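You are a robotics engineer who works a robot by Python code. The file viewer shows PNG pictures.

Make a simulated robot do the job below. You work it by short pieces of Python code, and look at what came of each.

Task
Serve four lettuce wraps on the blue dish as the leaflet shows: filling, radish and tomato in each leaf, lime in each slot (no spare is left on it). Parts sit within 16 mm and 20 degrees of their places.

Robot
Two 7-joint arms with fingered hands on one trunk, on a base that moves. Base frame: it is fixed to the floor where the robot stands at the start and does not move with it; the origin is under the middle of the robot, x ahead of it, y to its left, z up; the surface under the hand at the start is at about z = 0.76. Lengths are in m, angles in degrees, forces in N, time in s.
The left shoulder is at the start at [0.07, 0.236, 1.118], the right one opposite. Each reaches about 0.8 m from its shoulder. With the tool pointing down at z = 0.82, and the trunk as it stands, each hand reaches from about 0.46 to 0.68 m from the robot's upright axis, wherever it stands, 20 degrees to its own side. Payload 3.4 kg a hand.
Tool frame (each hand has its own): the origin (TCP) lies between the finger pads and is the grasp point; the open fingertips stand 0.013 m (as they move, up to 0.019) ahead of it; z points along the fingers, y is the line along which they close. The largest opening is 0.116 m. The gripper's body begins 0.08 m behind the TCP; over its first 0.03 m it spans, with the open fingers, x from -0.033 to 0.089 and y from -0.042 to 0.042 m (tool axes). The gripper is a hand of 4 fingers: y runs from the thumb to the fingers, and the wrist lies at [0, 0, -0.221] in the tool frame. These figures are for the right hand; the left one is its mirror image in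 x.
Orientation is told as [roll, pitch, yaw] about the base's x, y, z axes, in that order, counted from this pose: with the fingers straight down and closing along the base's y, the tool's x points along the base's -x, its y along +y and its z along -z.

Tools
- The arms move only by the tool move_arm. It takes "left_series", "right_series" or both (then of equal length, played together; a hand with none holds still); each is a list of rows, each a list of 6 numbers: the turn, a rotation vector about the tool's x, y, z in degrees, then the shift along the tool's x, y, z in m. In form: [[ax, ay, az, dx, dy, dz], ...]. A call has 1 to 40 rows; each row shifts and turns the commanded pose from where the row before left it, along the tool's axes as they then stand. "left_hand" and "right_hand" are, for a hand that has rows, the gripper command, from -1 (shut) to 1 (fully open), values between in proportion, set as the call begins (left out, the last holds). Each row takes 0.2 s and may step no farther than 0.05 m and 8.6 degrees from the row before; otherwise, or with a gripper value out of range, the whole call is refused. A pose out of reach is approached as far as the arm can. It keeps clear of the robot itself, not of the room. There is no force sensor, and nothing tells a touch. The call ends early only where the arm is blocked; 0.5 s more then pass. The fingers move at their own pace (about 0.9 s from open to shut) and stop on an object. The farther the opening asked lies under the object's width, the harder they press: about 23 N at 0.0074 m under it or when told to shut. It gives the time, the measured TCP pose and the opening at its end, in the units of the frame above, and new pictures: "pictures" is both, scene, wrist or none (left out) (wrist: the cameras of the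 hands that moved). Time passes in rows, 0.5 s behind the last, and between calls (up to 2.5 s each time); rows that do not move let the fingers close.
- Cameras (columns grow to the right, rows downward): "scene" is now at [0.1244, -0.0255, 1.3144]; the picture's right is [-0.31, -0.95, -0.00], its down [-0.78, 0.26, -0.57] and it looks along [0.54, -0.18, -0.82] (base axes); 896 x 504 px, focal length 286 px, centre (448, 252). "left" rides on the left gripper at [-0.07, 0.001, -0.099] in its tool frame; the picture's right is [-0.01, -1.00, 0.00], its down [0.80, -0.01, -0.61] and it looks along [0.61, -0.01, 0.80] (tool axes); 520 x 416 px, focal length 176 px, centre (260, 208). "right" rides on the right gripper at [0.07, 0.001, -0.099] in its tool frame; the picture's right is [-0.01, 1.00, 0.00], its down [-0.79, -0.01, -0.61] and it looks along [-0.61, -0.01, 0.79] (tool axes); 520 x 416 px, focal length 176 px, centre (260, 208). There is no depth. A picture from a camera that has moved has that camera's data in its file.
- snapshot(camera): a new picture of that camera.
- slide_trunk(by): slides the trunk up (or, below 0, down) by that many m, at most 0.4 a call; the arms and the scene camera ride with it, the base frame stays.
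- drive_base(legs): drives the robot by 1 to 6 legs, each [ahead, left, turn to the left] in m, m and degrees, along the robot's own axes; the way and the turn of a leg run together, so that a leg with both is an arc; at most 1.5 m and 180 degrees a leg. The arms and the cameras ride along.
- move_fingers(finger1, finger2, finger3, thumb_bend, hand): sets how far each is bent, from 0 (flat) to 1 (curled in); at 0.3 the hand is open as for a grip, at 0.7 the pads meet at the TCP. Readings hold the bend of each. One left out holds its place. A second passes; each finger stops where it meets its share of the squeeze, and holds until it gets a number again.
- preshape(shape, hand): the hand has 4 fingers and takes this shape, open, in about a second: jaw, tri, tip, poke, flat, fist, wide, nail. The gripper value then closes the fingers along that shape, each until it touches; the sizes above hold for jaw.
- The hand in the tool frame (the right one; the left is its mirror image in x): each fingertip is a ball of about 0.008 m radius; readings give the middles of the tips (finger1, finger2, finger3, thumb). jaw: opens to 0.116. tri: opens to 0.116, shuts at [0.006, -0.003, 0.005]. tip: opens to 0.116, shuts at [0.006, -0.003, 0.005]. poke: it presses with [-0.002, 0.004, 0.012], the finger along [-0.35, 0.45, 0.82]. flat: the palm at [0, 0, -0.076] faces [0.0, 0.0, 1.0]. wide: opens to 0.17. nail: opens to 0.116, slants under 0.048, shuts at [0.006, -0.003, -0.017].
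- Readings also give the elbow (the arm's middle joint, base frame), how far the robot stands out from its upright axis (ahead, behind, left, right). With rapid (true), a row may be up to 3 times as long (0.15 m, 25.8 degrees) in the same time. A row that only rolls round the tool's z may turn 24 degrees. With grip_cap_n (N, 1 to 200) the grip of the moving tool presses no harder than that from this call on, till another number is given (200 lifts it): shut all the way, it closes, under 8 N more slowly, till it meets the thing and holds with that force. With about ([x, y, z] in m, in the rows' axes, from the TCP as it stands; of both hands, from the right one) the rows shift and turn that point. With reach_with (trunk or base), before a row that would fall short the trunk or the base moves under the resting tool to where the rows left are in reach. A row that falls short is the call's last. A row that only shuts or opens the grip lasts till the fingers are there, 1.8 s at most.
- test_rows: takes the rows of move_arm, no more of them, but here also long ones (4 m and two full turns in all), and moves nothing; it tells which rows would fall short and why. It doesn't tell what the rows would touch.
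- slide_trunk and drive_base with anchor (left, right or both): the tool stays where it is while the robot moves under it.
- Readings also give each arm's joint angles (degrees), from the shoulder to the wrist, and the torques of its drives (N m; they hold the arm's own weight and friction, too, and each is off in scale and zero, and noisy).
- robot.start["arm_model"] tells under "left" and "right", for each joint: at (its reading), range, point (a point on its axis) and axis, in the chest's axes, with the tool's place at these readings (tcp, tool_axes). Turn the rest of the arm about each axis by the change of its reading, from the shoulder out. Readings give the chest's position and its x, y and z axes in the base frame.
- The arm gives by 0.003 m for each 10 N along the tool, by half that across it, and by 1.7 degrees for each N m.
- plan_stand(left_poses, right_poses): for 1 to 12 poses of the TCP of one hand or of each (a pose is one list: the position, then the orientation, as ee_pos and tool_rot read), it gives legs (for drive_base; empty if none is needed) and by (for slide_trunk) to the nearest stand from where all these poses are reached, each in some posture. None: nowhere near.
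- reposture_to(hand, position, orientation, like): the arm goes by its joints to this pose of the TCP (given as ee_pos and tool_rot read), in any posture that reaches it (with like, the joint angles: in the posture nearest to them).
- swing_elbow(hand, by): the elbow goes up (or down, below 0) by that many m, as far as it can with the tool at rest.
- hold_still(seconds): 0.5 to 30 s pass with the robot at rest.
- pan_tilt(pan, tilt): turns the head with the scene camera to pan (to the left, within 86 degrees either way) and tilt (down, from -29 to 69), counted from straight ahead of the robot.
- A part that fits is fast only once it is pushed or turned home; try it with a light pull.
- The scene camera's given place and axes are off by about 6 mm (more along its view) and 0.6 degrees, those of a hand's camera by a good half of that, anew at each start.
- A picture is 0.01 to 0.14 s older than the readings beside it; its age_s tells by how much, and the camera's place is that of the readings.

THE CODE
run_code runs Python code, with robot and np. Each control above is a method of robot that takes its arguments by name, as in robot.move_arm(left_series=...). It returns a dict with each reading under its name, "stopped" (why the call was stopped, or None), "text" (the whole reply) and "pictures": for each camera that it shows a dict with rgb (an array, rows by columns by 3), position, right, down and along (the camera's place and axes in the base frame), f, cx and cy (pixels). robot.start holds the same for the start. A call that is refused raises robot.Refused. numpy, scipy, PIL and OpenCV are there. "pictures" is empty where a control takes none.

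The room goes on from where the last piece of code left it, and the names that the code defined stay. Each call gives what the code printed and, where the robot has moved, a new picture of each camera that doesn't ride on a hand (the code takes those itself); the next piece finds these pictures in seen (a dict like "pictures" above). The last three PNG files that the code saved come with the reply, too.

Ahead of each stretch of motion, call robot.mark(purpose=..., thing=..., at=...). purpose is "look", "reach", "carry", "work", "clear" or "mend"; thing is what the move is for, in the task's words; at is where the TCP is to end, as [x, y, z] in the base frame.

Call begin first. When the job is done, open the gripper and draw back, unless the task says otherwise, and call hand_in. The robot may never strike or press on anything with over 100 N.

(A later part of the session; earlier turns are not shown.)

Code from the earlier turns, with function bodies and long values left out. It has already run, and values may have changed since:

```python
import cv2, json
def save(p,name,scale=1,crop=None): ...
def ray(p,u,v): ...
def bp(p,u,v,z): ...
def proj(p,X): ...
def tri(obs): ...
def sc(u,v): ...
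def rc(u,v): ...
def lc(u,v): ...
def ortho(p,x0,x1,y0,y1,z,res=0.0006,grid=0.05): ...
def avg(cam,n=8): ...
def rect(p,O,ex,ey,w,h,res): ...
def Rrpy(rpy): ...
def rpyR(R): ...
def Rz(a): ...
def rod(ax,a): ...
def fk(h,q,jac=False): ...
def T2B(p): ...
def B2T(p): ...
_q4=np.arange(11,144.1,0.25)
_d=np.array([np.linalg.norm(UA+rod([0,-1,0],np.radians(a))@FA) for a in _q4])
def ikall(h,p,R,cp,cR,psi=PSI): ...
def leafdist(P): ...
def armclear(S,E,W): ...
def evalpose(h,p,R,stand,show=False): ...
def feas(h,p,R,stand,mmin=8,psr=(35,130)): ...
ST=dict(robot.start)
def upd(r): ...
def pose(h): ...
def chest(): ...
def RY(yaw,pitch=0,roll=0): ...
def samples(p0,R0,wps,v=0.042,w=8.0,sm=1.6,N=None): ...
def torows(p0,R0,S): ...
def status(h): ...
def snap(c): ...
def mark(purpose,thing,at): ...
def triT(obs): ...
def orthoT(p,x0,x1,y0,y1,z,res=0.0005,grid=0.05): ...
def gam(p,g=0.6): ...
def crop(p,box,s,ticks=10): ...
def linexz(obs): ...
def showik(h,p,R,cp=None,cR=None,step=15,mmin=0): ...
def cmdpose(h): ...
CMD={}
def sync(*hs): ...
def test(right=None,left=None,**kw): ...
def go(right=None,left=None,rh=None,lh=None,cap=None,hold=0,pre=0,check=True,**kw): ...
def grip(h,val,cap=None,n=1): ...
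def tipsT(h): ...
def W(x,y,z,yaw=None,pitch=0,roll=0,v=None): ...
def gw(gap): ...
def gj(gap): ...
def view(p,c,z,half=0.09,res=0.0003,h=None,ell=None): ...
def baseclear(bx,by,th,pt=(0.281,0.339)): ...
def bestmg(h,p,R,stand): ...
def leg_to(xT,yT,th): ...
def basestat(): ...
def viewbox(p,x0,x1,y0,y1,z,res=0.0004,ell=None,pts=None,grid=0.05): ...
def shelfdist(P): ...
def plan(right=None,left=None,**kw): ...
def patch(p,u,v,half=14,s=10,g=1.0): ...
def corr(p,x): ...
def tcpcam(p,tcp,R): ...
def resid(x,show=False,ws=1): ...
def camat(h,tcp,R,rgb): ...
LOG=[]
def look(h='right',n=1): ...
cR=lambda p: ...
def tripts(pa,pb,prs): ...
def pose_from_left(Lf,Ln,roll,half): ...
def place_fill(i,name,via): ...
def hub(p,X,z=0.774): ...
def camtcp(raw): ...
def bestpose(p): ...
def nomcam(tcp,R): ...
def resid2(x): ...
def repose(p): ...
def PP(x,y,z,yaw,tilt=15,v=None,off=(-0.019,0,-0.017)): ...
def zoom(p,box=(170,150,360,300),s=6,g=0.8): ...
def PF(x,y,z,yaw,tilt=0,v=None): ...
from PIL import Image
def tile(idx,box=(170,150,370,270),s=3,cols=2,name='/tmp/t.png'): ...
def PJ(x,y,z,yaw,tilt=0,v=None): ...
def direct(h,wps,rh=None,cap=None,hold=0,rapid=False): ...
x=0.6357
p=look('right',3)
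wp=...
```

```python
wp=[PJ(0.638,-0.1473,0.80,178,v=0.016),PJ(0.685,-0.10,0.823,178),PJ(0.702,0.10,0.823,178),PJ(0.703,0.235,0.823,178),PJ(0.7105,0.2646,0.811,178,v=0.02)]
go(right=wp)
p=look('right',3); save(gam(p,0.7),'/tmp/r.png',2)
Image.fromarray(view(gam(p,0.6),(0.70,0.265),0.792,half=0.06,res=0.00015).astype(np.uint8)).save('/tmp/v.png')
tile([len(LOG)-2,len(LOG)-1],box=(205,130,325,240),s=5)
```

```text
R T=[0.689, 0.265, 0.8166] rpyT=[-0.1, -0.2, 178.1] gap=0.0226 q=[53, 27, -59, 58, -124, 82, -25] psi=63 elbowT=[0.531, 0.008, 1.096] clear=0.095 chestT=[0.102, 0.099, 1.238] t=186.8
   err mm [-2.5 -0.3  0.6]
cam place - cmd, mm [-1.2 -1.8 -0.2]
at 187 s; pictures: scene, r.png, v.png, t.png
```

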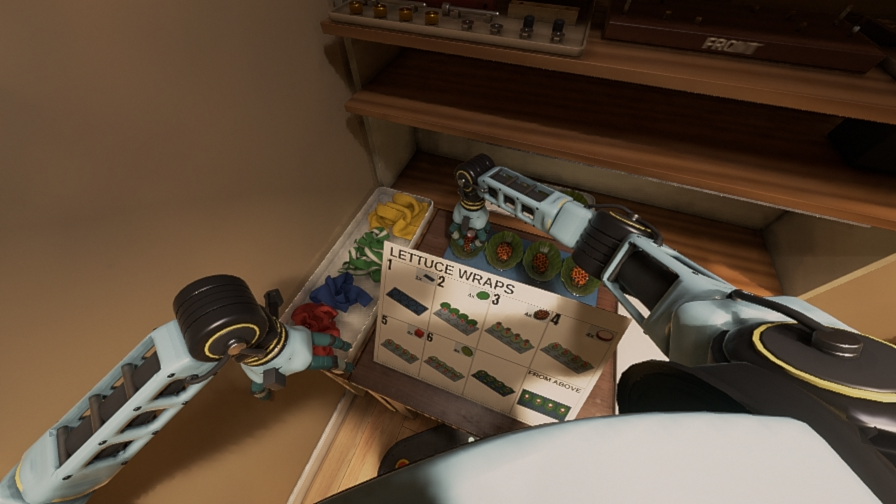

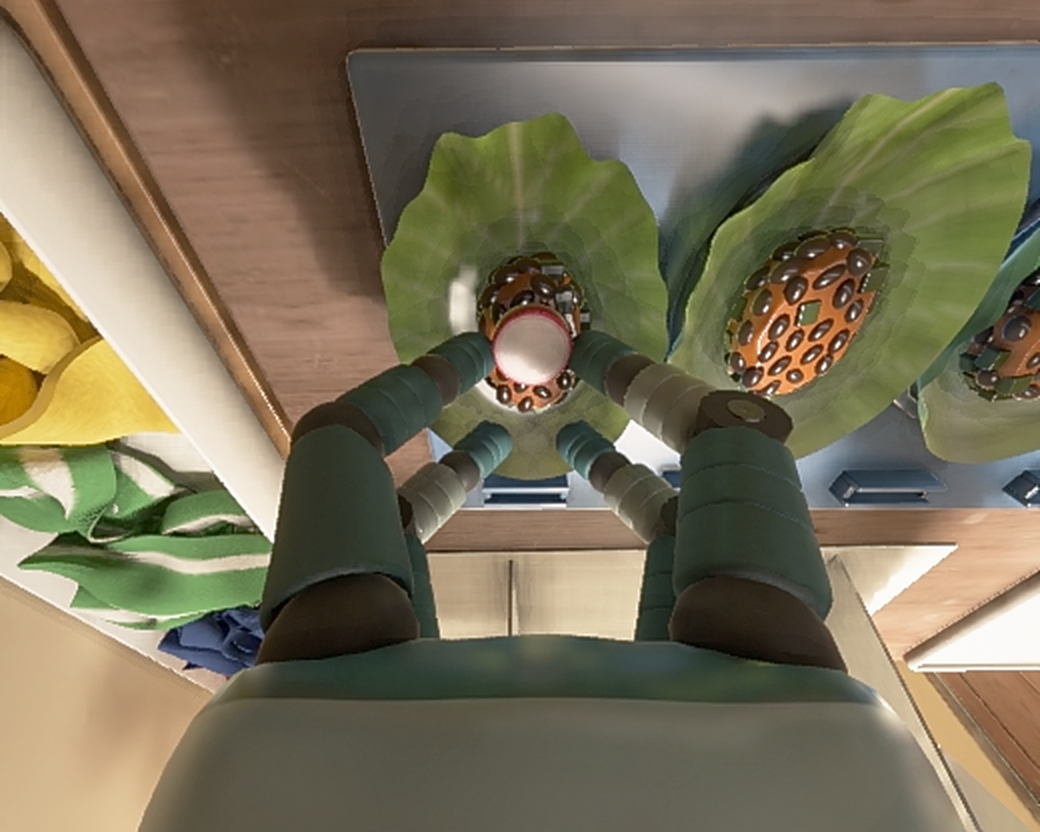

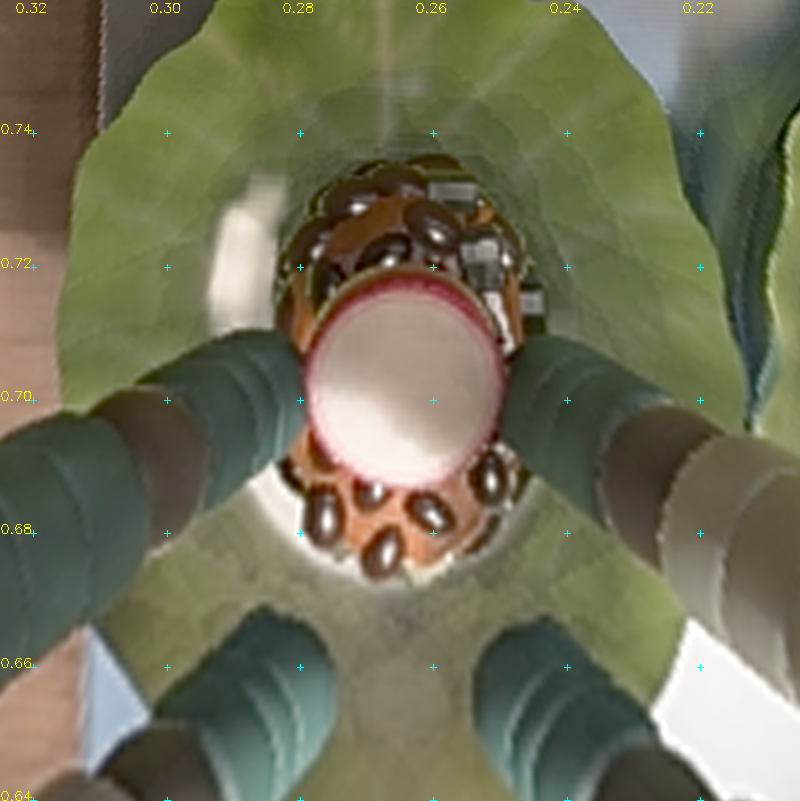

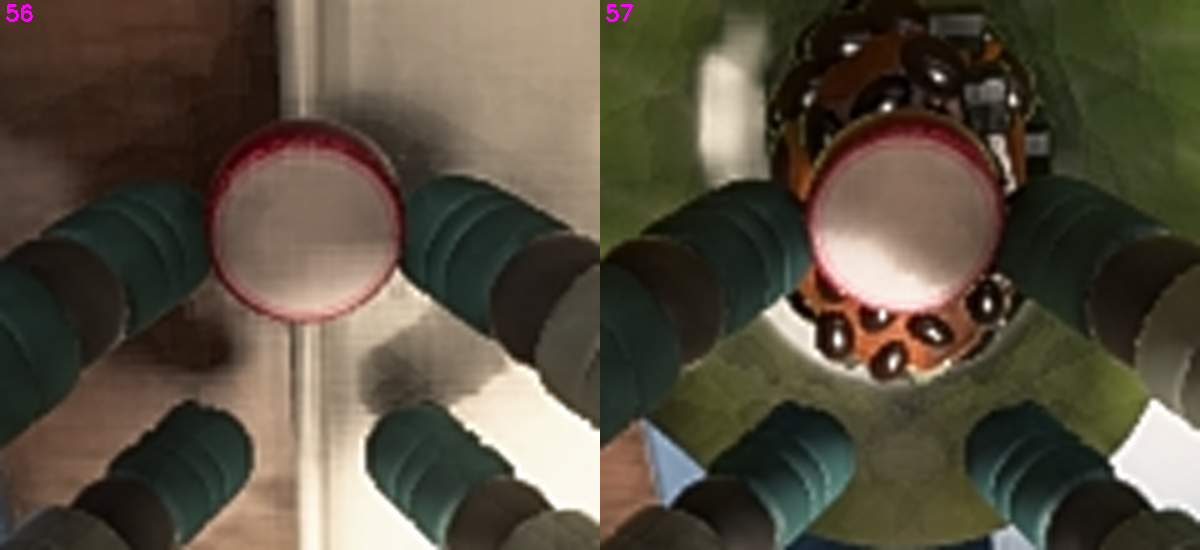

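```python
go(right=[PJ(0.713,0.265,0.7965,178,v=0.006)])
p=look('right',3); save(gam(p,0.7),'/tmp/r.png',2)
tile([len(LOG)-2,len(LOG)-1],box=(205,110,325,240),s=5)
```

```text
R T=[0.692, 0.265, 0.8042] rpyT=[0.0, 0.0, 178.0] gap=0.0228 q=[53, 25, -59, 54, -124, 80, -27] psi=63 elbowT=[0.528, 0.016, 1.096] clear=0.092 chestT=[0.102, 0.098, 1.24] t=188.1
   err mm [-2.  -0.7  2.7]
cam place - cmd, mm [-2.8 -1.   2.7]
at 188 s; pictures: scene, r.png, t.png
```

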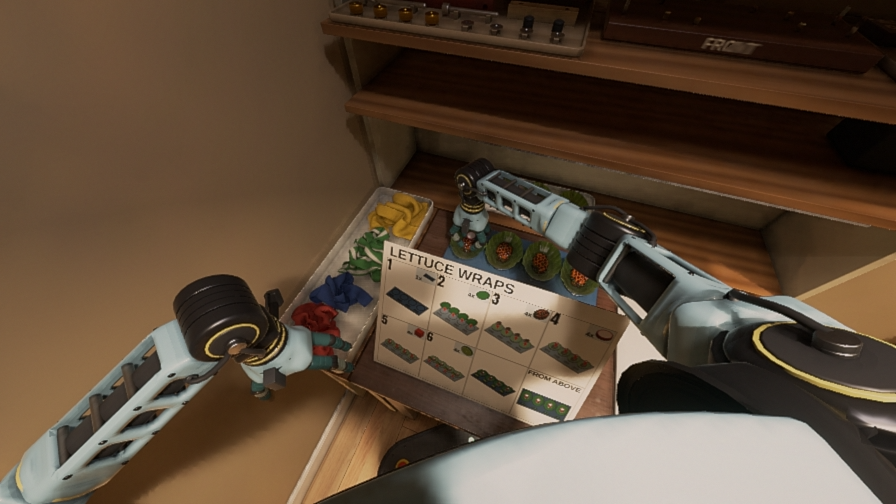

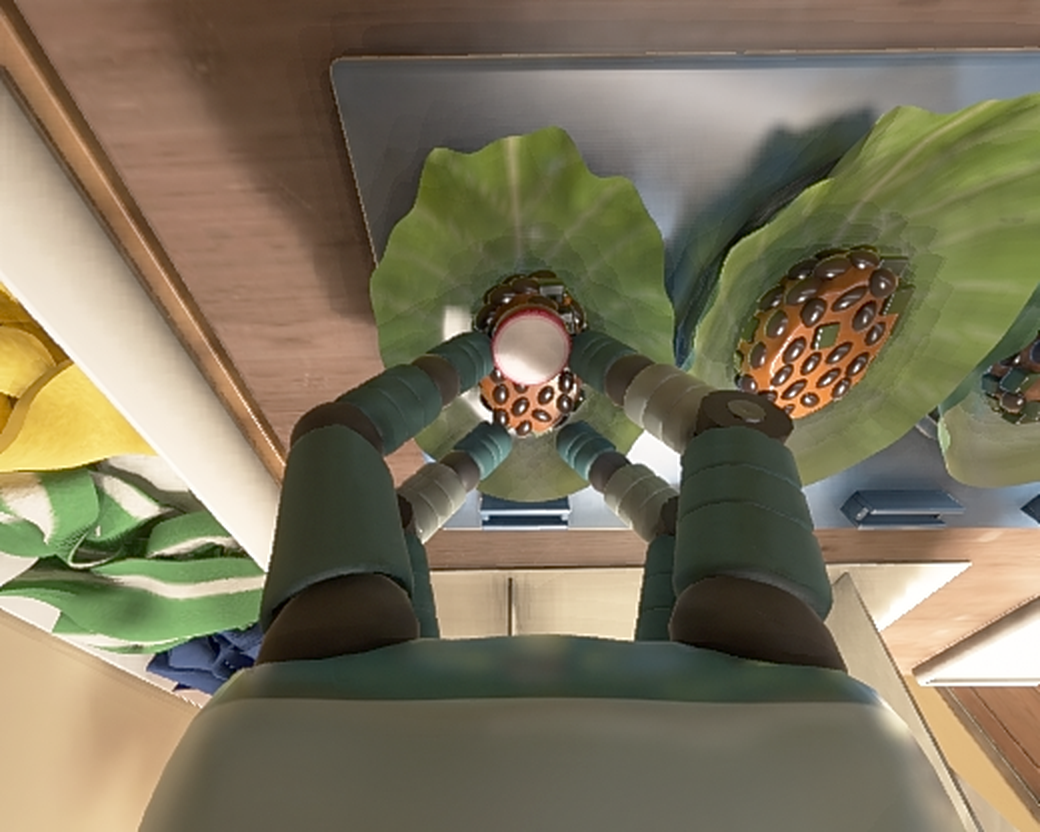

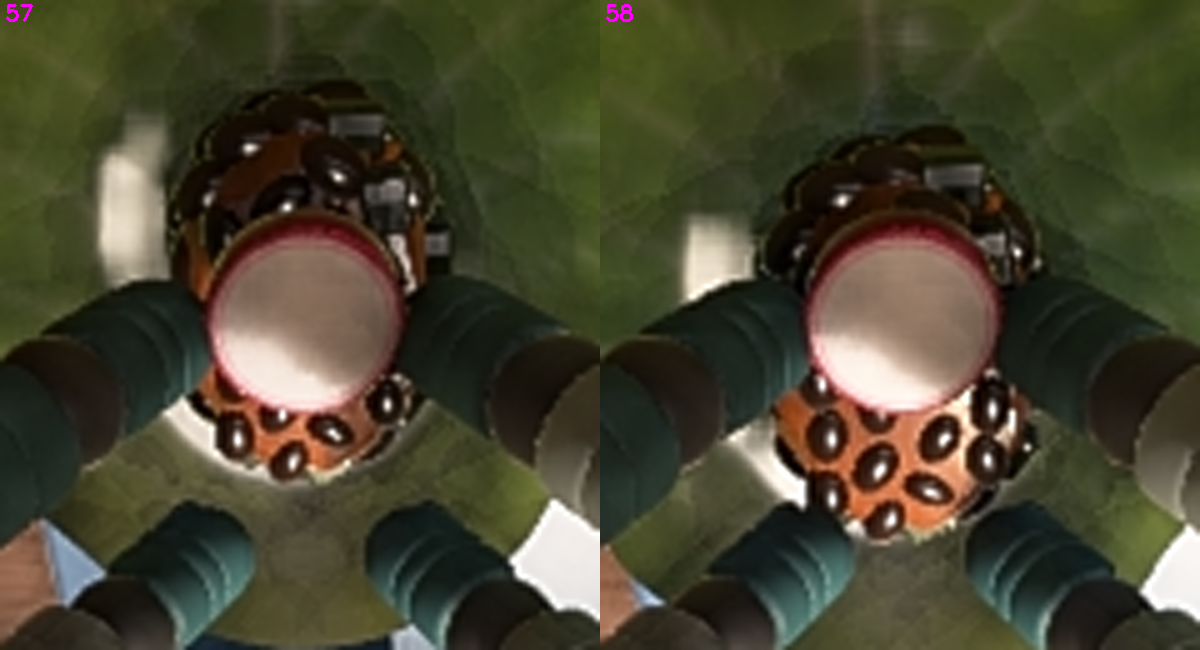

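```python
wp=[PJ(0.7115,0.265,0.812,178,v=0.01),PJ(0.702,0.235,0.823,178),PJ(0.70,0.05,0.823,170),PJ(0.675,-0.12,0.823,140),PJ(0.56,-0.29,0.83,95),PJ(0.41,-0.405,0.82,50),PJ(0.376,-0.424,0.797,45,v=0.02)]
a,end=plan(wp);print(len(a['right_series']),robot.test_rows(**a)['text'])
mark('clear','radish slice',wp[0][0])
grip('right',gj(0.036))
mark('reach','radish slice',PJ(0.374,-0.425,0.7735,45)[0])
go(right=wp)
p=look('right',3); save(p,'/tmp/r.png',2)
Image.fromarray(view(p,(0.374,-0.435),0.7712,half=0.05,res=0.000125).astype(np.uint8)).save('/tmp/v.png')
s=avg('scene',3); Image.fromarray(cv2.resize(gam(s,0.7)['rgb'][200:310,430:620].astype(np.uint8),None,fx=5,fy=5,interpolation=cv2.INTER_CUBIC)).save('/tmp/s.png')
```

```text
26 every row is in reach
right fingertips at the last pose, as now bent (base frame): [[0.306, -0.454, 0.798], [0.337, -0.431, 0.798], [0.357, -0.457, 0.798], [0.329, -0.484, 0.798]]
gap 0.0367 tips [[0.019, 0.0281, 0.0051], [-0.0191, 0.026, 0.0056], [-0.0187, -0.0251, 0.0057], [0.0193, -0.0259, 0.0048]] 
R T=[0.3872, -0.4106, 0.8023] rpyT=[-0.1, 0.0, 44.9] gap=0.0363 q=[57, 129, -143, 95, -30, 18, -8] psi=170 elbowT=[0.329, -0.308, 1.305] clear=0.271 chestT=[0.102, 0.096, 1.237] t=195.4
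   err mm [-2.2 -0.1  0.3]
cam place - cmd, mm [-1.9 -2.5 -1.7]
at 195 s; pictures: scene, r.png, v.png, s.png
```

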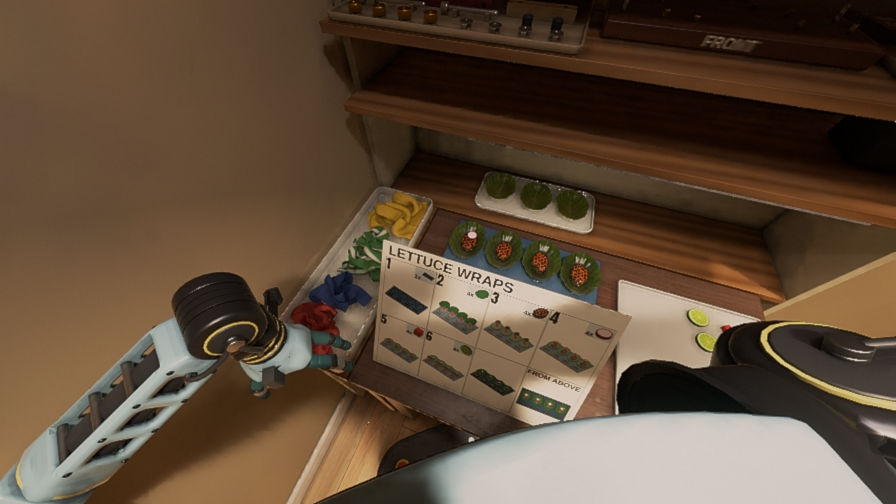

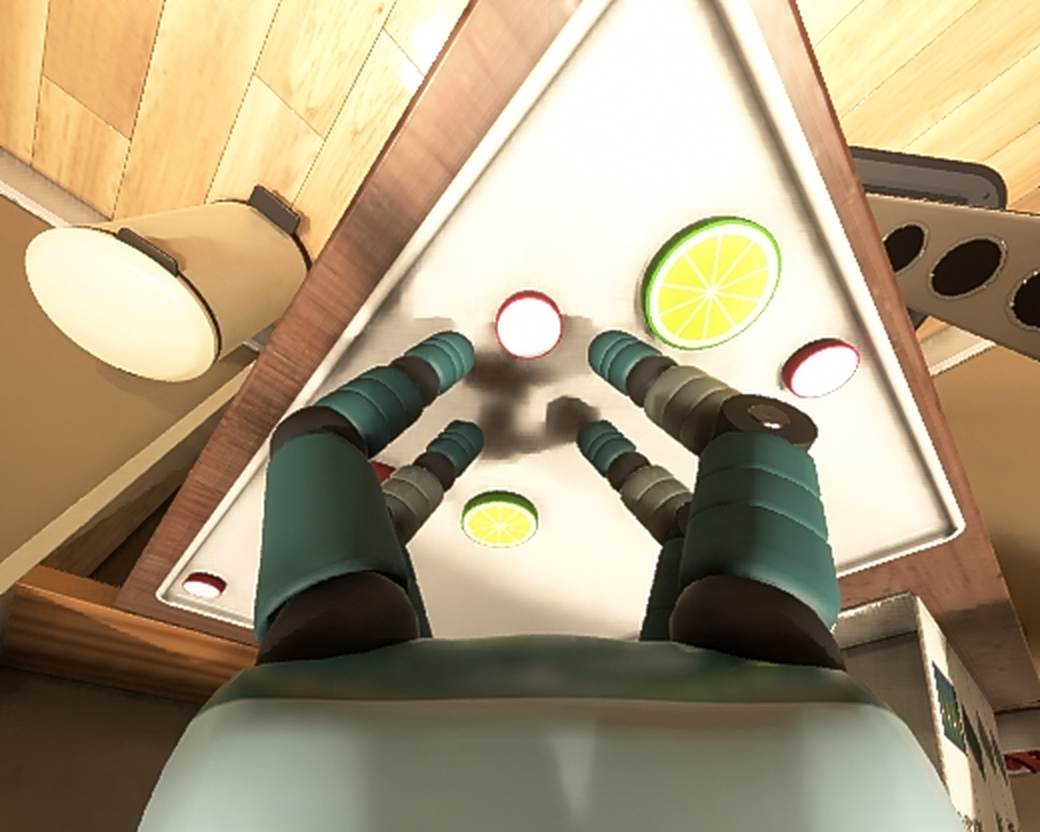

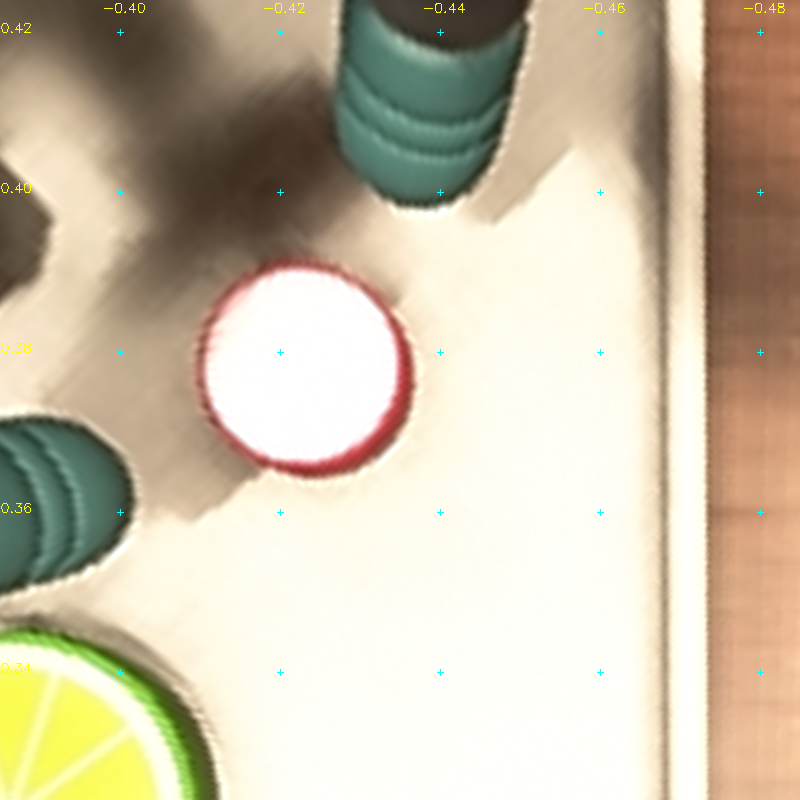

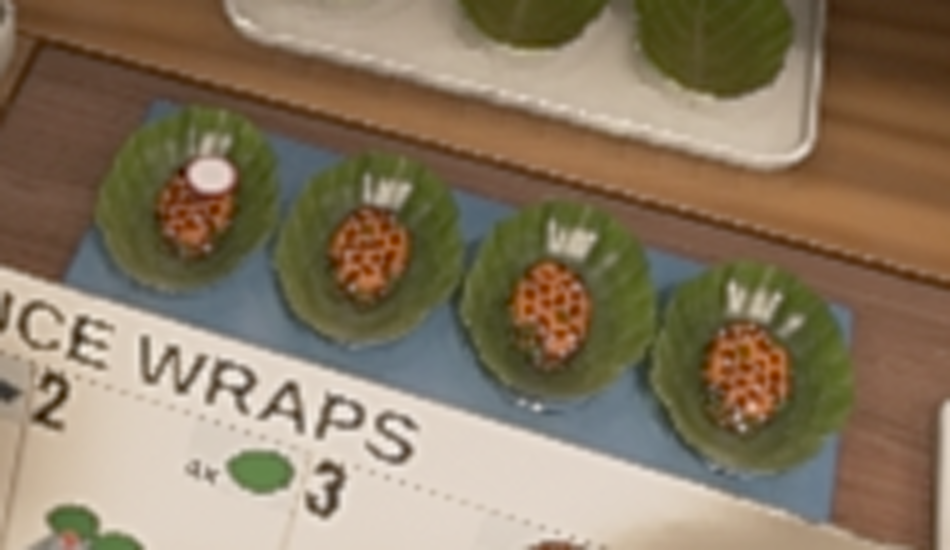

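```python
x,y=0.3787,-0.4224
go(right=[PJ(x,y,0.785,45,v=0.009),PJ(x,y,0.7745,45,v=0.006)])
p=look('right')
direct('right',[PJ(x,y,0.773,45)],rh=gj(0.016),cap=1.5,hold=3)
p=look('right',3)
tile([len(LOG)-2,len(LOG)-1],box=(205,130,325,240),s=5)
Image.fromarray(view(p,(0.379,-0.44),0.774,half=0.05,res=0.000125).astype(np.uint8)).save('/tmp/v.png')
```

```text
R T=[0.3904, -0.4099, 0.7799] rpyT=[0.0, 0.0, 44.9] gap=0.0364 q=[69, 133, -146, 92, -54, 21, 10] psi=160 elbowT=[0.302, -0.319, 1.276] clear=0.271 chestT=[0.101, 0.096, 1.237] t=197.6
   err mm [-1.7 -0.9  0.4]
cam place - cmd, mm [-2.  -1.9  0. ]
R T=[0.3899, -0.4098, 0.7794] rpyT=[0.2, 0.2, 45.0] gap=0.0232 q=[68, 132, -146, 92, -54, 21, 10] psi=160 elbowT=[0.302, -0.316, 1.278] clear=0.273 chestT=[0.1, 0.096, 1.238] t=198.8
   err mm [-2.2 -0.8  1.4] tips [[0.0185, 0.0185, 0.004], [-0.019, 0.0178, 0.0041], [-0.0183, -0.0179, 0.0043], [0.0183, -0.0181, 0.004]]
cam place - cmd, mm [-2.2 -1.1  0.9]
at 199 s; pictures: scene, t.png, v.png
```

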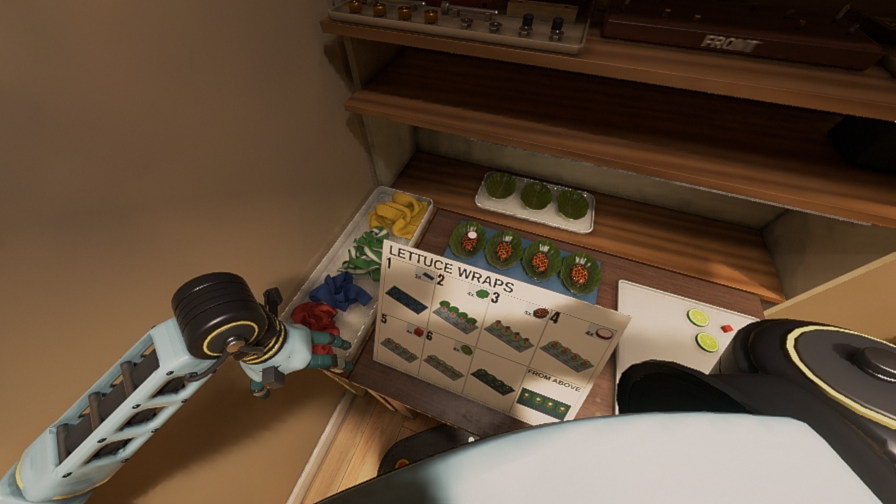

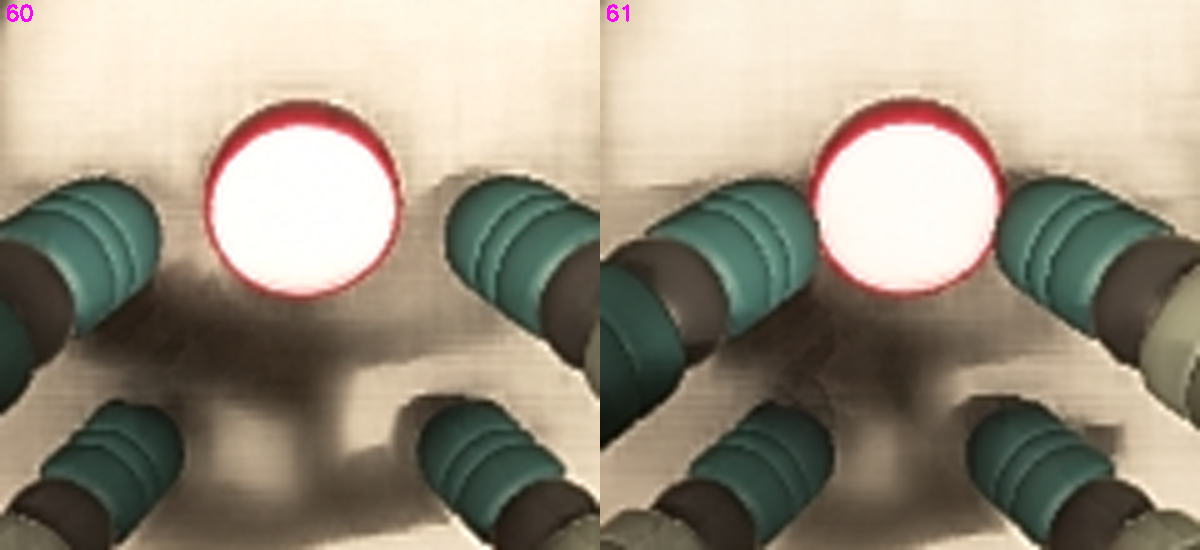

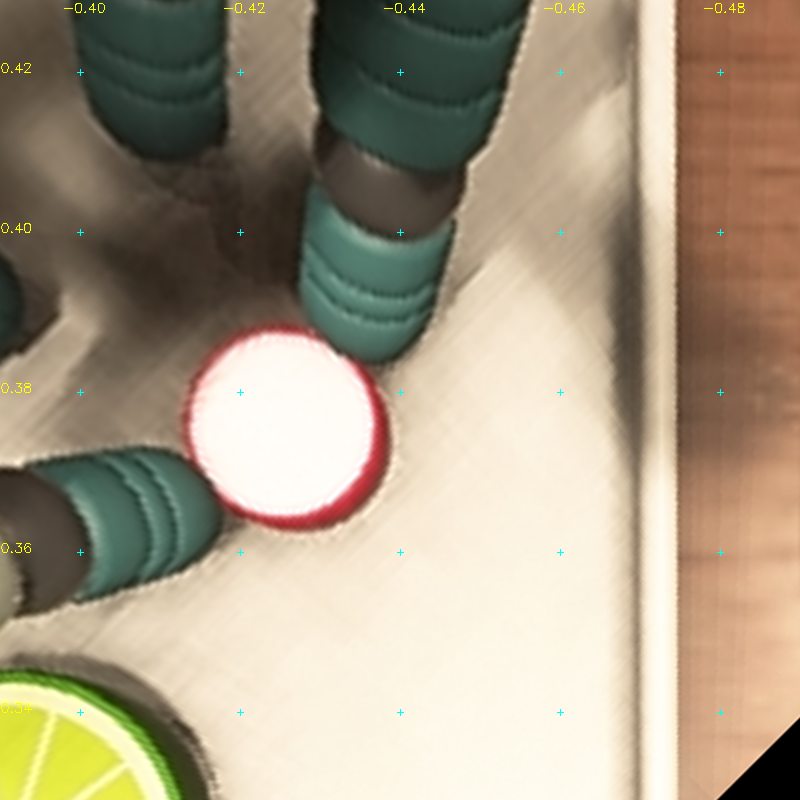

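```python
x=0.3787
wp=[PJ(x,-0.4224,0.785,45),PJ(x+0.001,-0.445,0.7905,45),PJ(x+0.002,-0.467,0.7895,45),PJ(x+0.002,-0.471,0.784,45),PJ(x+0.002,-0.471,0.7785,45),PJ(x+0.002,-0.471,0.7755,45)]
mark('carry','radish slice (seat it in the pinch on the tray rim)',wp[-1][0])
direct('right',wp,hold=1)
p=look('right',3); save(p,'/tmp/r.png',2)
tile([len(LOG)-2,len(LOG)-1],box=(205,130,325,240),s=5)
```

```text
R T=[0.3916, -0.4586, 0.78] rpyT=[0.0, 0.1, 44.9] gap=0.0233 q=[79, 136, -147, 78, -53, 32, 1] psi=151 elbowT=[0.284, -0.319, 1.249] clear=0.274 chestT=[0.101, 0.095, 1.24] t=200.7
   err mm [-2.5 -1.  -0.5] tips [[0.0185, 0.0185, 0.004], [-0.019, 0.0178, 0.0041], [-0.0183, -0.0179, 0.0043], [0.0194, -0.0178, 0.0046]]
cam place - cmd, mm [-2.2 -1.2  0.2]
at 201 s; pictures: scene, r.png, t.png
```

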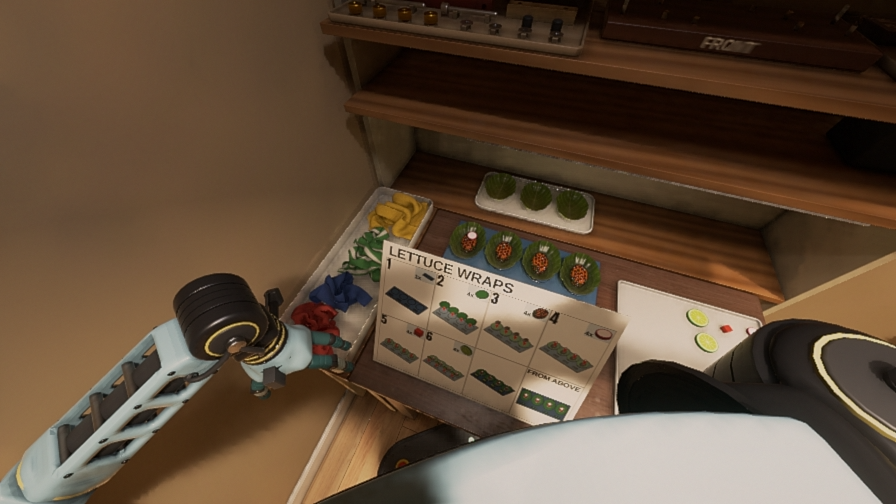

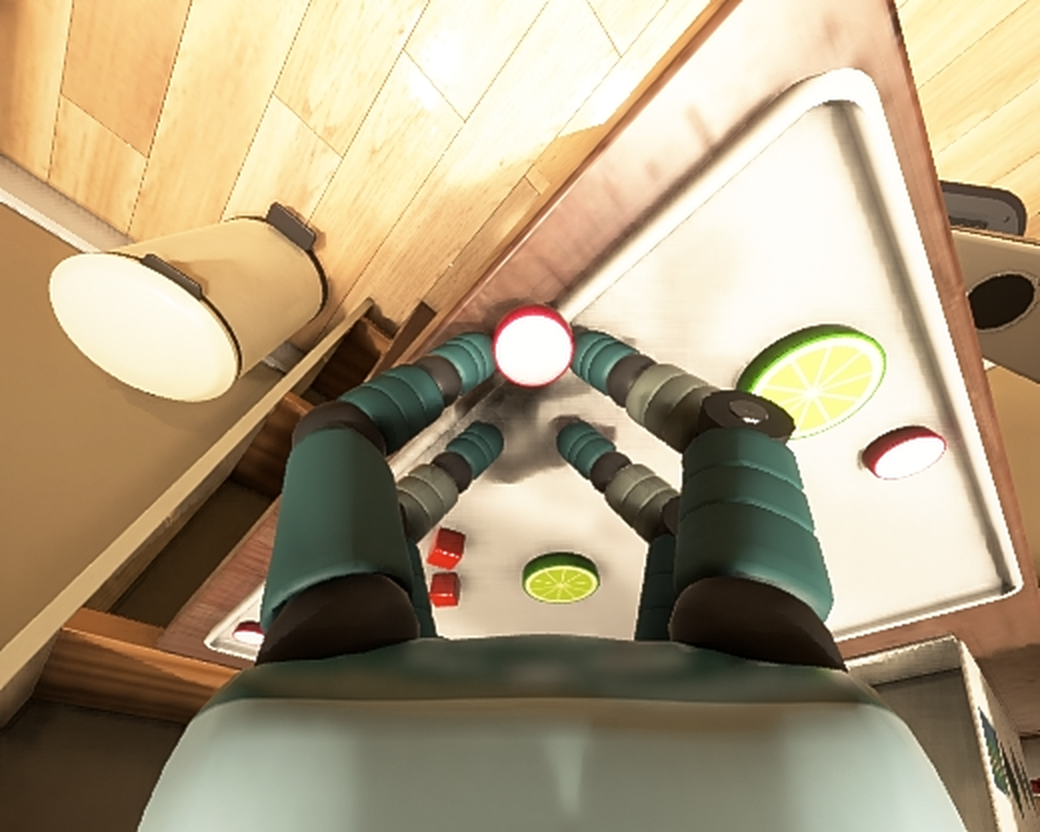

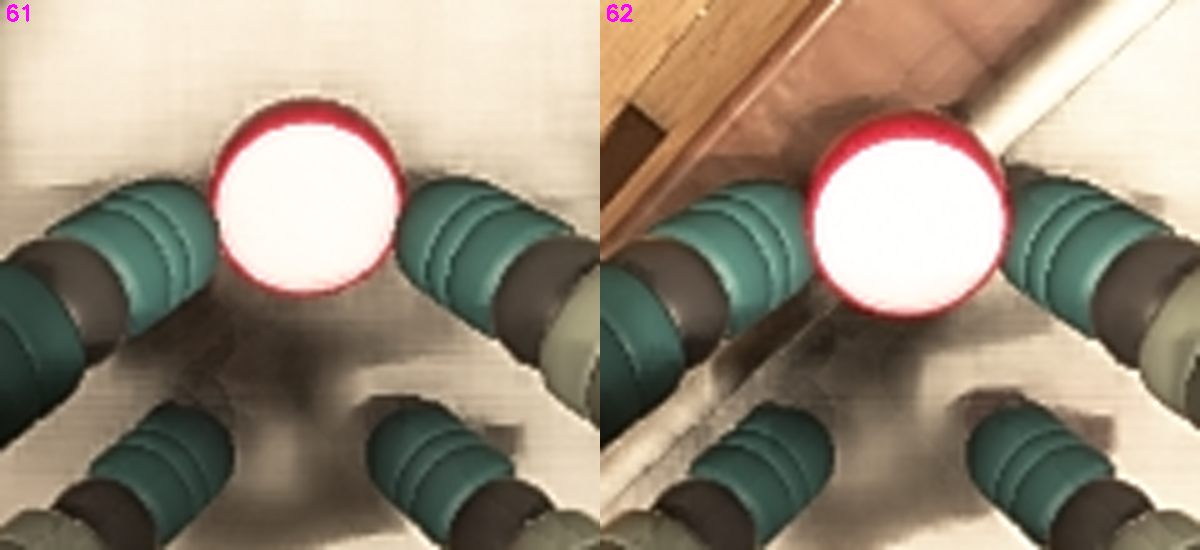

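```python
wp=[PJ(0.383,-0.469,0.80,47,v=0.016),PJ(0.44,-0.41,0.825,65),PJ(0.58,-0.27,0.828,115),PJ(0.68,-0.11,0.823,155),PJ(0.702,0.04,0.823,175),PJ(0.704,0.135,0.823,178),PJ(0.7115,0.163,0.81,178,v=0.02)]
mark('carry','radish slice',PJ(0.715,0.163,0.7965,178)[0])
go(right=wp)
p=look('right',3); save(gam(p,0.7),'/tmp/r.png',2)
Image.fromarray(viewbox(gam(p,0.6),0.65,0.77,0.02,0.31,0.790,res=0.00022,grid=0.02).astype(np.uint8)).save('/tmp/v.png')
```

```text
R T=[0.6924, 0.1638, 0.8151] rpyT=[-0.1, 0.1, 177.9] gap=0.0233 q=[61, 51, -84, 79, -105, 70, -20] psi=91 elbowT=[0.558, -0.094, 1.147] clear=0.152 chestT=[0.103, 0.098, 1.239] t=206.9
   err mm [-0.1  0.1  0.1]
cam place - cmd, mm [-0.2 -1.9  1.1]
at 207 s; pictures: scene, r.png, v.png
```

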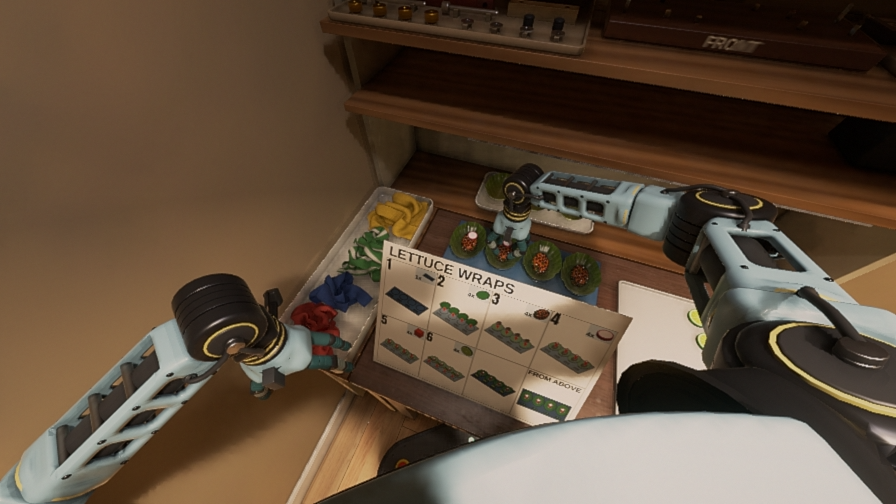

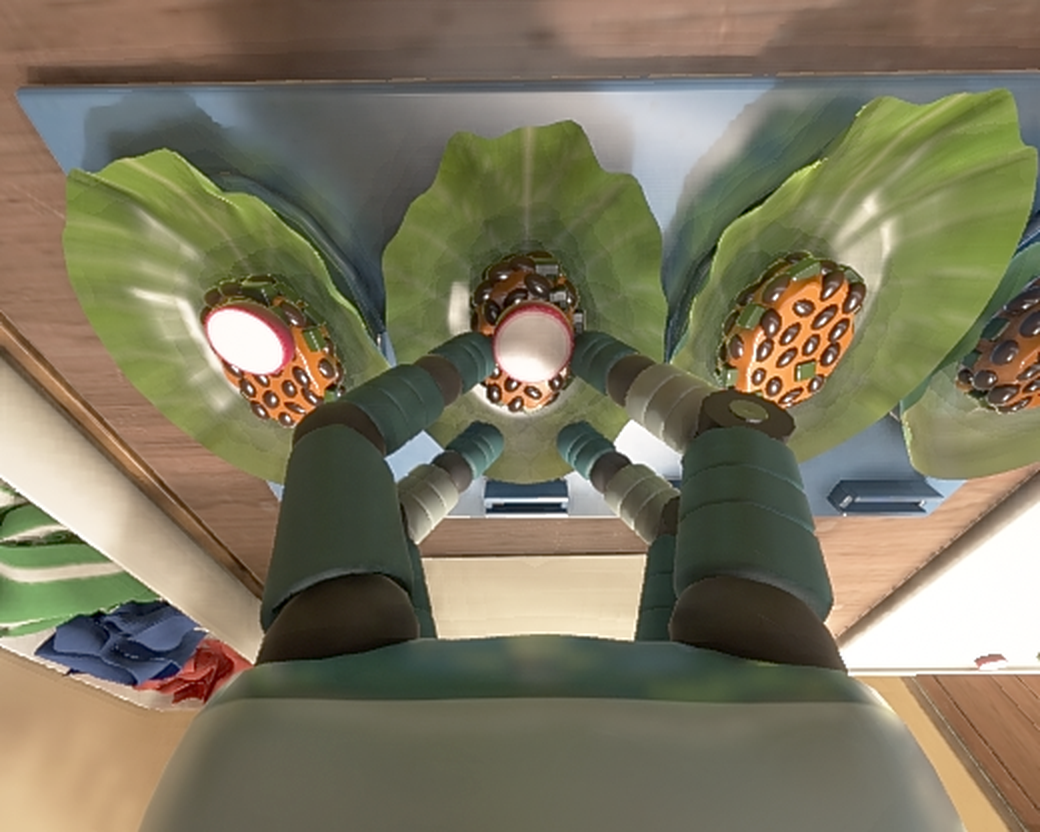

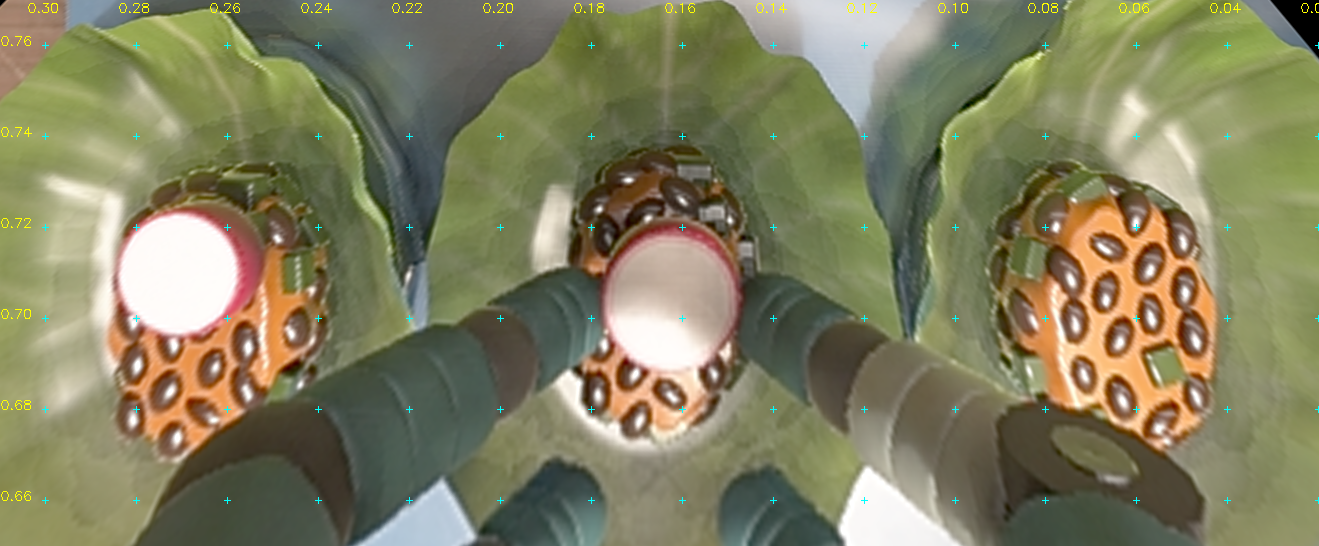

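```python
go(right=[PJ(0.713,0.1645,0.7965,178,v=0.006)])
p=look('right',3); save(gam(p,0.7),'/tmp/r.png',2)
tile([len(LOG)-2,len(LOG)-1],box=(205,110,325,240),s=5)
```

```text
R T=[0.693, 0.1648, 0.8054] rpyT=[-0.2, 0.3, 178.0] gap=0.0235 q=[60, 50, -84, 77, -106, 69, -20] psi=91 elbowT=[0.555, -0.084, 1.143] clear=0.146 chestT=[0.102, 0.098, 1.239] t=208.0
   err mm [-1.  -0.4  3.9]
cam place - cmd, mm [-2.   0.1  2.8]
at 208 s; pictures: scene, r.png, t.png
```

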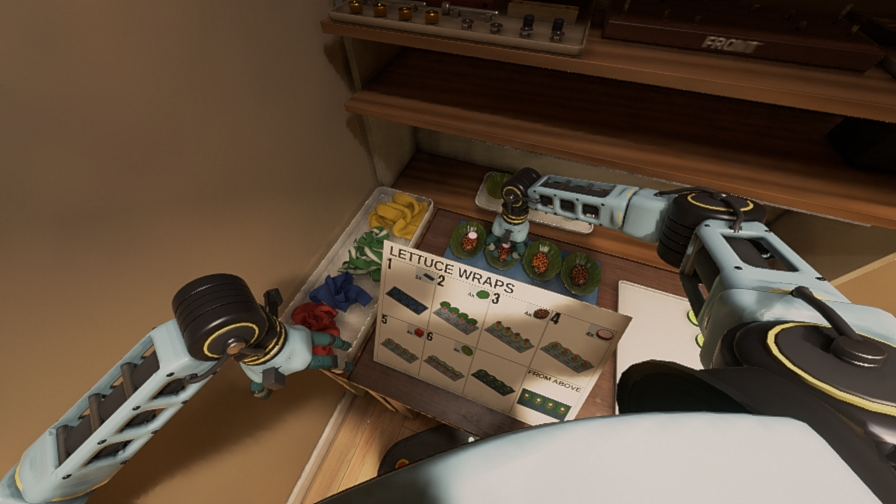

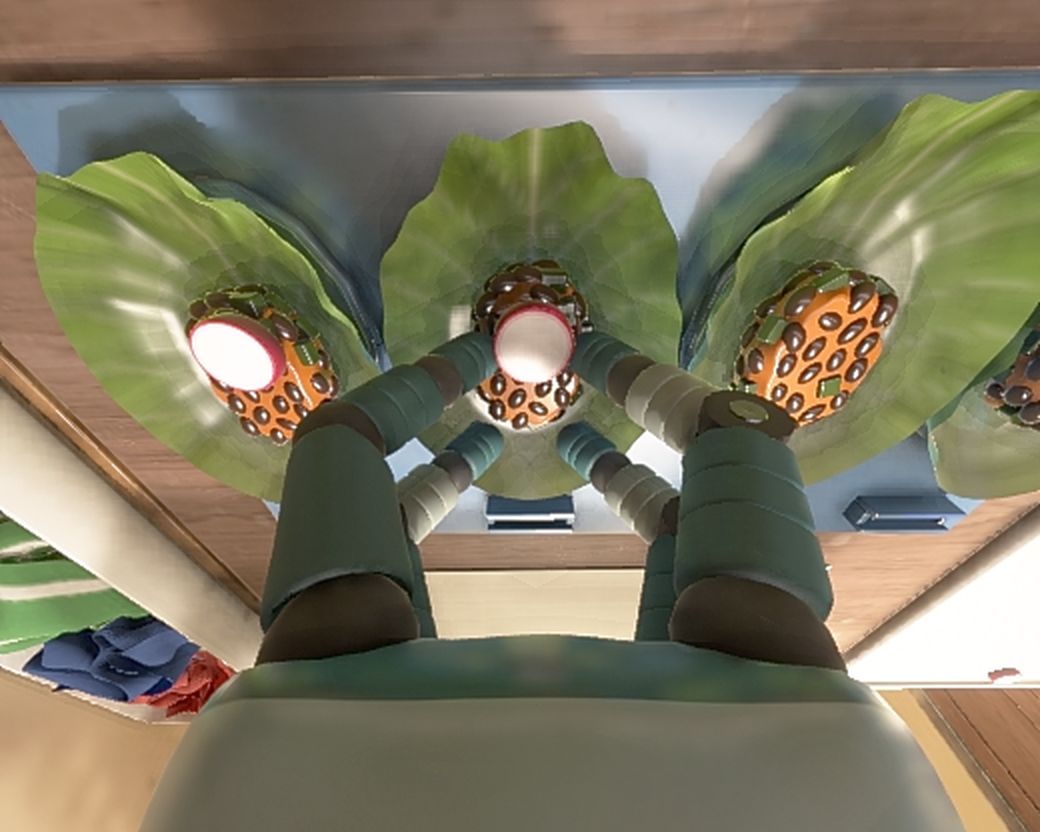

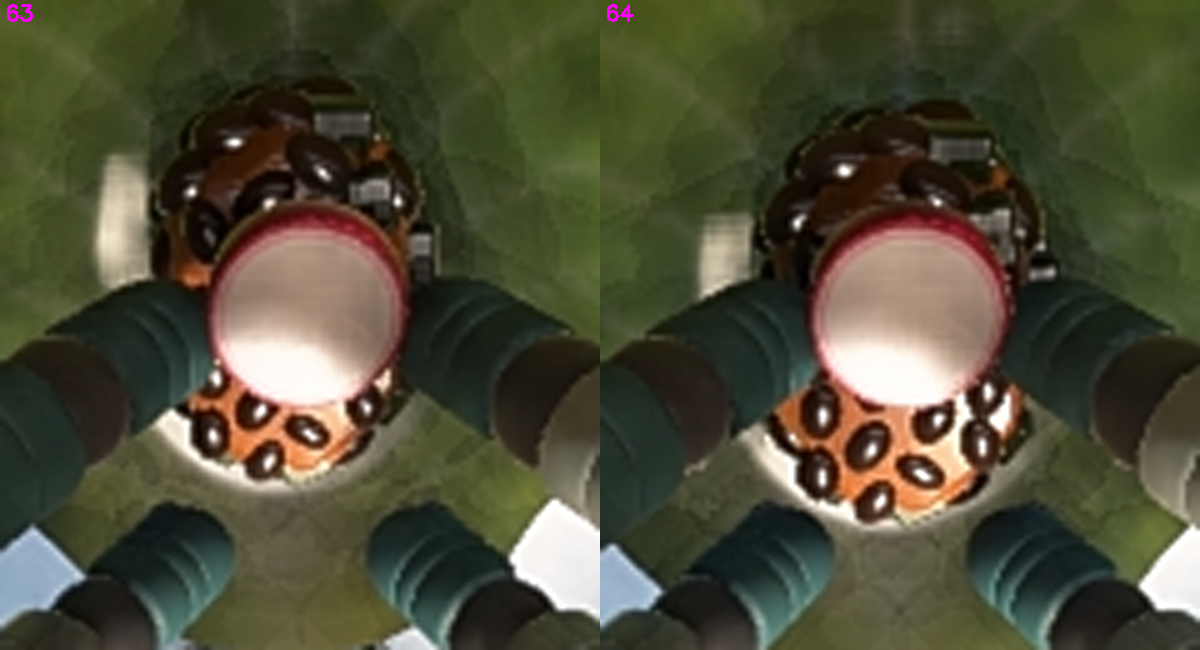

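```python
ims=[]
for i in (59,61,62):
    ims.append(viewbox(LOG[i],0.265,0.365,-0.42,-0.28,0.771,res=0.00025,grid=0.02))
Image.fromarray(np.vstack([np.hstack(ims[:2]),np.hstack([ims[2],ims[2]*0])]).astype(np.uint8)).save('/tmp/v.png')
def tr(wps,h='right',**kw):
    try:
        a,end=plan(**{h:wps},**kw)
    except RuntimeError as e: return str(e)
    return '%d rows: '%len(a[h+'_series'])+robot.test_rows(**a)['text'].split('\nright fingertips')[0].split('\nleft fingertips')[0]
base=[PJ(0.7115,0.1645,0.812,178,v=0.01),PJ(0.702,0.135,0.823,178),PJ(0.695,0.0,0.823,160),PJ(0.665,-0.13,0.823,130),PJ(0.53,-0.27,0.83,85)]
for yaw in (0,20,30):
    print(yaw,tr(base+[PJ(0.35,-0.325,0.82,yaw+8),PJ(0.305,-0.322,0.797,yaw,v=0.02),PJ(0.305,-0.322,0.773,yaw),PJ(0.279,-0.315,0.79,47),PJ(0.279,-0.315,0.775,47)]))
print(_d[0],_d[np.searchsorted(_q4,20)])
```

```text
0 36 rows: every row is in reach
20 31 rows: every row is in reach
30 28 rows: every row is in reach
0.5798197347618945 0.5781652020620435
at 208 s; pictures: scene, v.png
```

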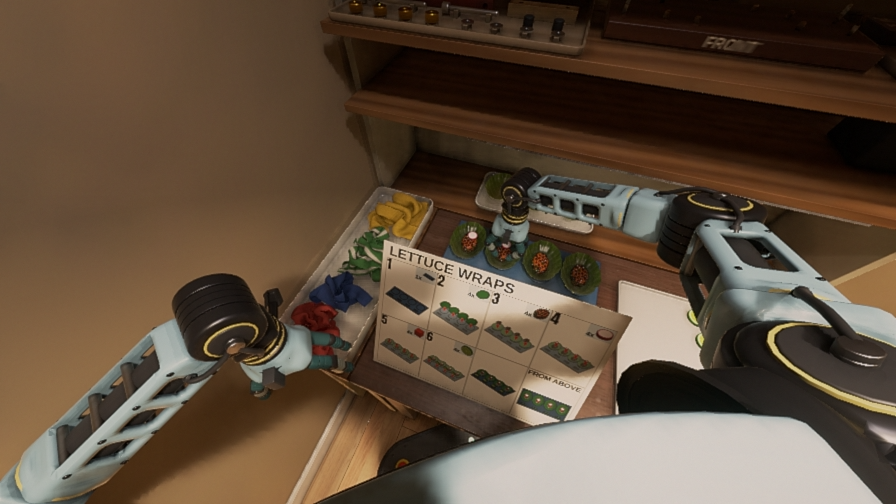

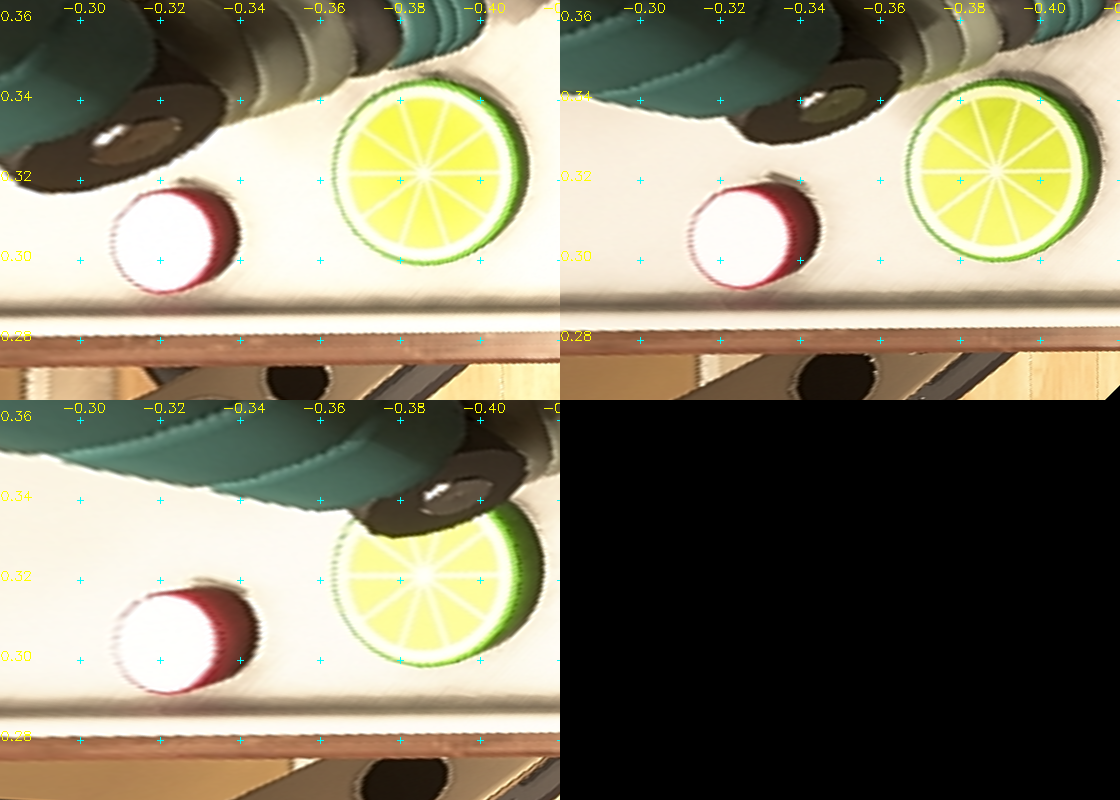

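```python
base=[PJ(0.7115,0.1645,0.812,178,v=0.01),PJ(0.702,0.135,0.823,178),PJ(0.695,0.0,0.823,160),PJ(0.665,-0.13,0.823,130),PJ(0.53,-0.27,0.83,80),PJ(0.35,-0.32,0.82,20),PJ(0.305,-0.3215,0.797,10),PJ(0.305,-0.3215,0.773,10)]
for x in (0.36,0.39,0.42,0.45):
    for yaw in (0,45):
        print(x,yaw,tr(base+[PJ(x,-0.147,0.79,yaw),PJ(x,-0.147,0.775,yaw)],v=0.049,w=8.5))
```

```text
0.36 0 29 rows: every row is in reach
0.36 45 30 rows: every row is in reach
0.39 0 29 rows: every row is in reach
0.39 45 30 rows: every row is in reach
0.42 0 30 rows: every row is in reach
0.42 45 30 rows: every row is in reach
0.45 0 30 rows: every row is in reach
0.45 45 30 rows: every row is in reach
at 208 s; pictures: scene
```

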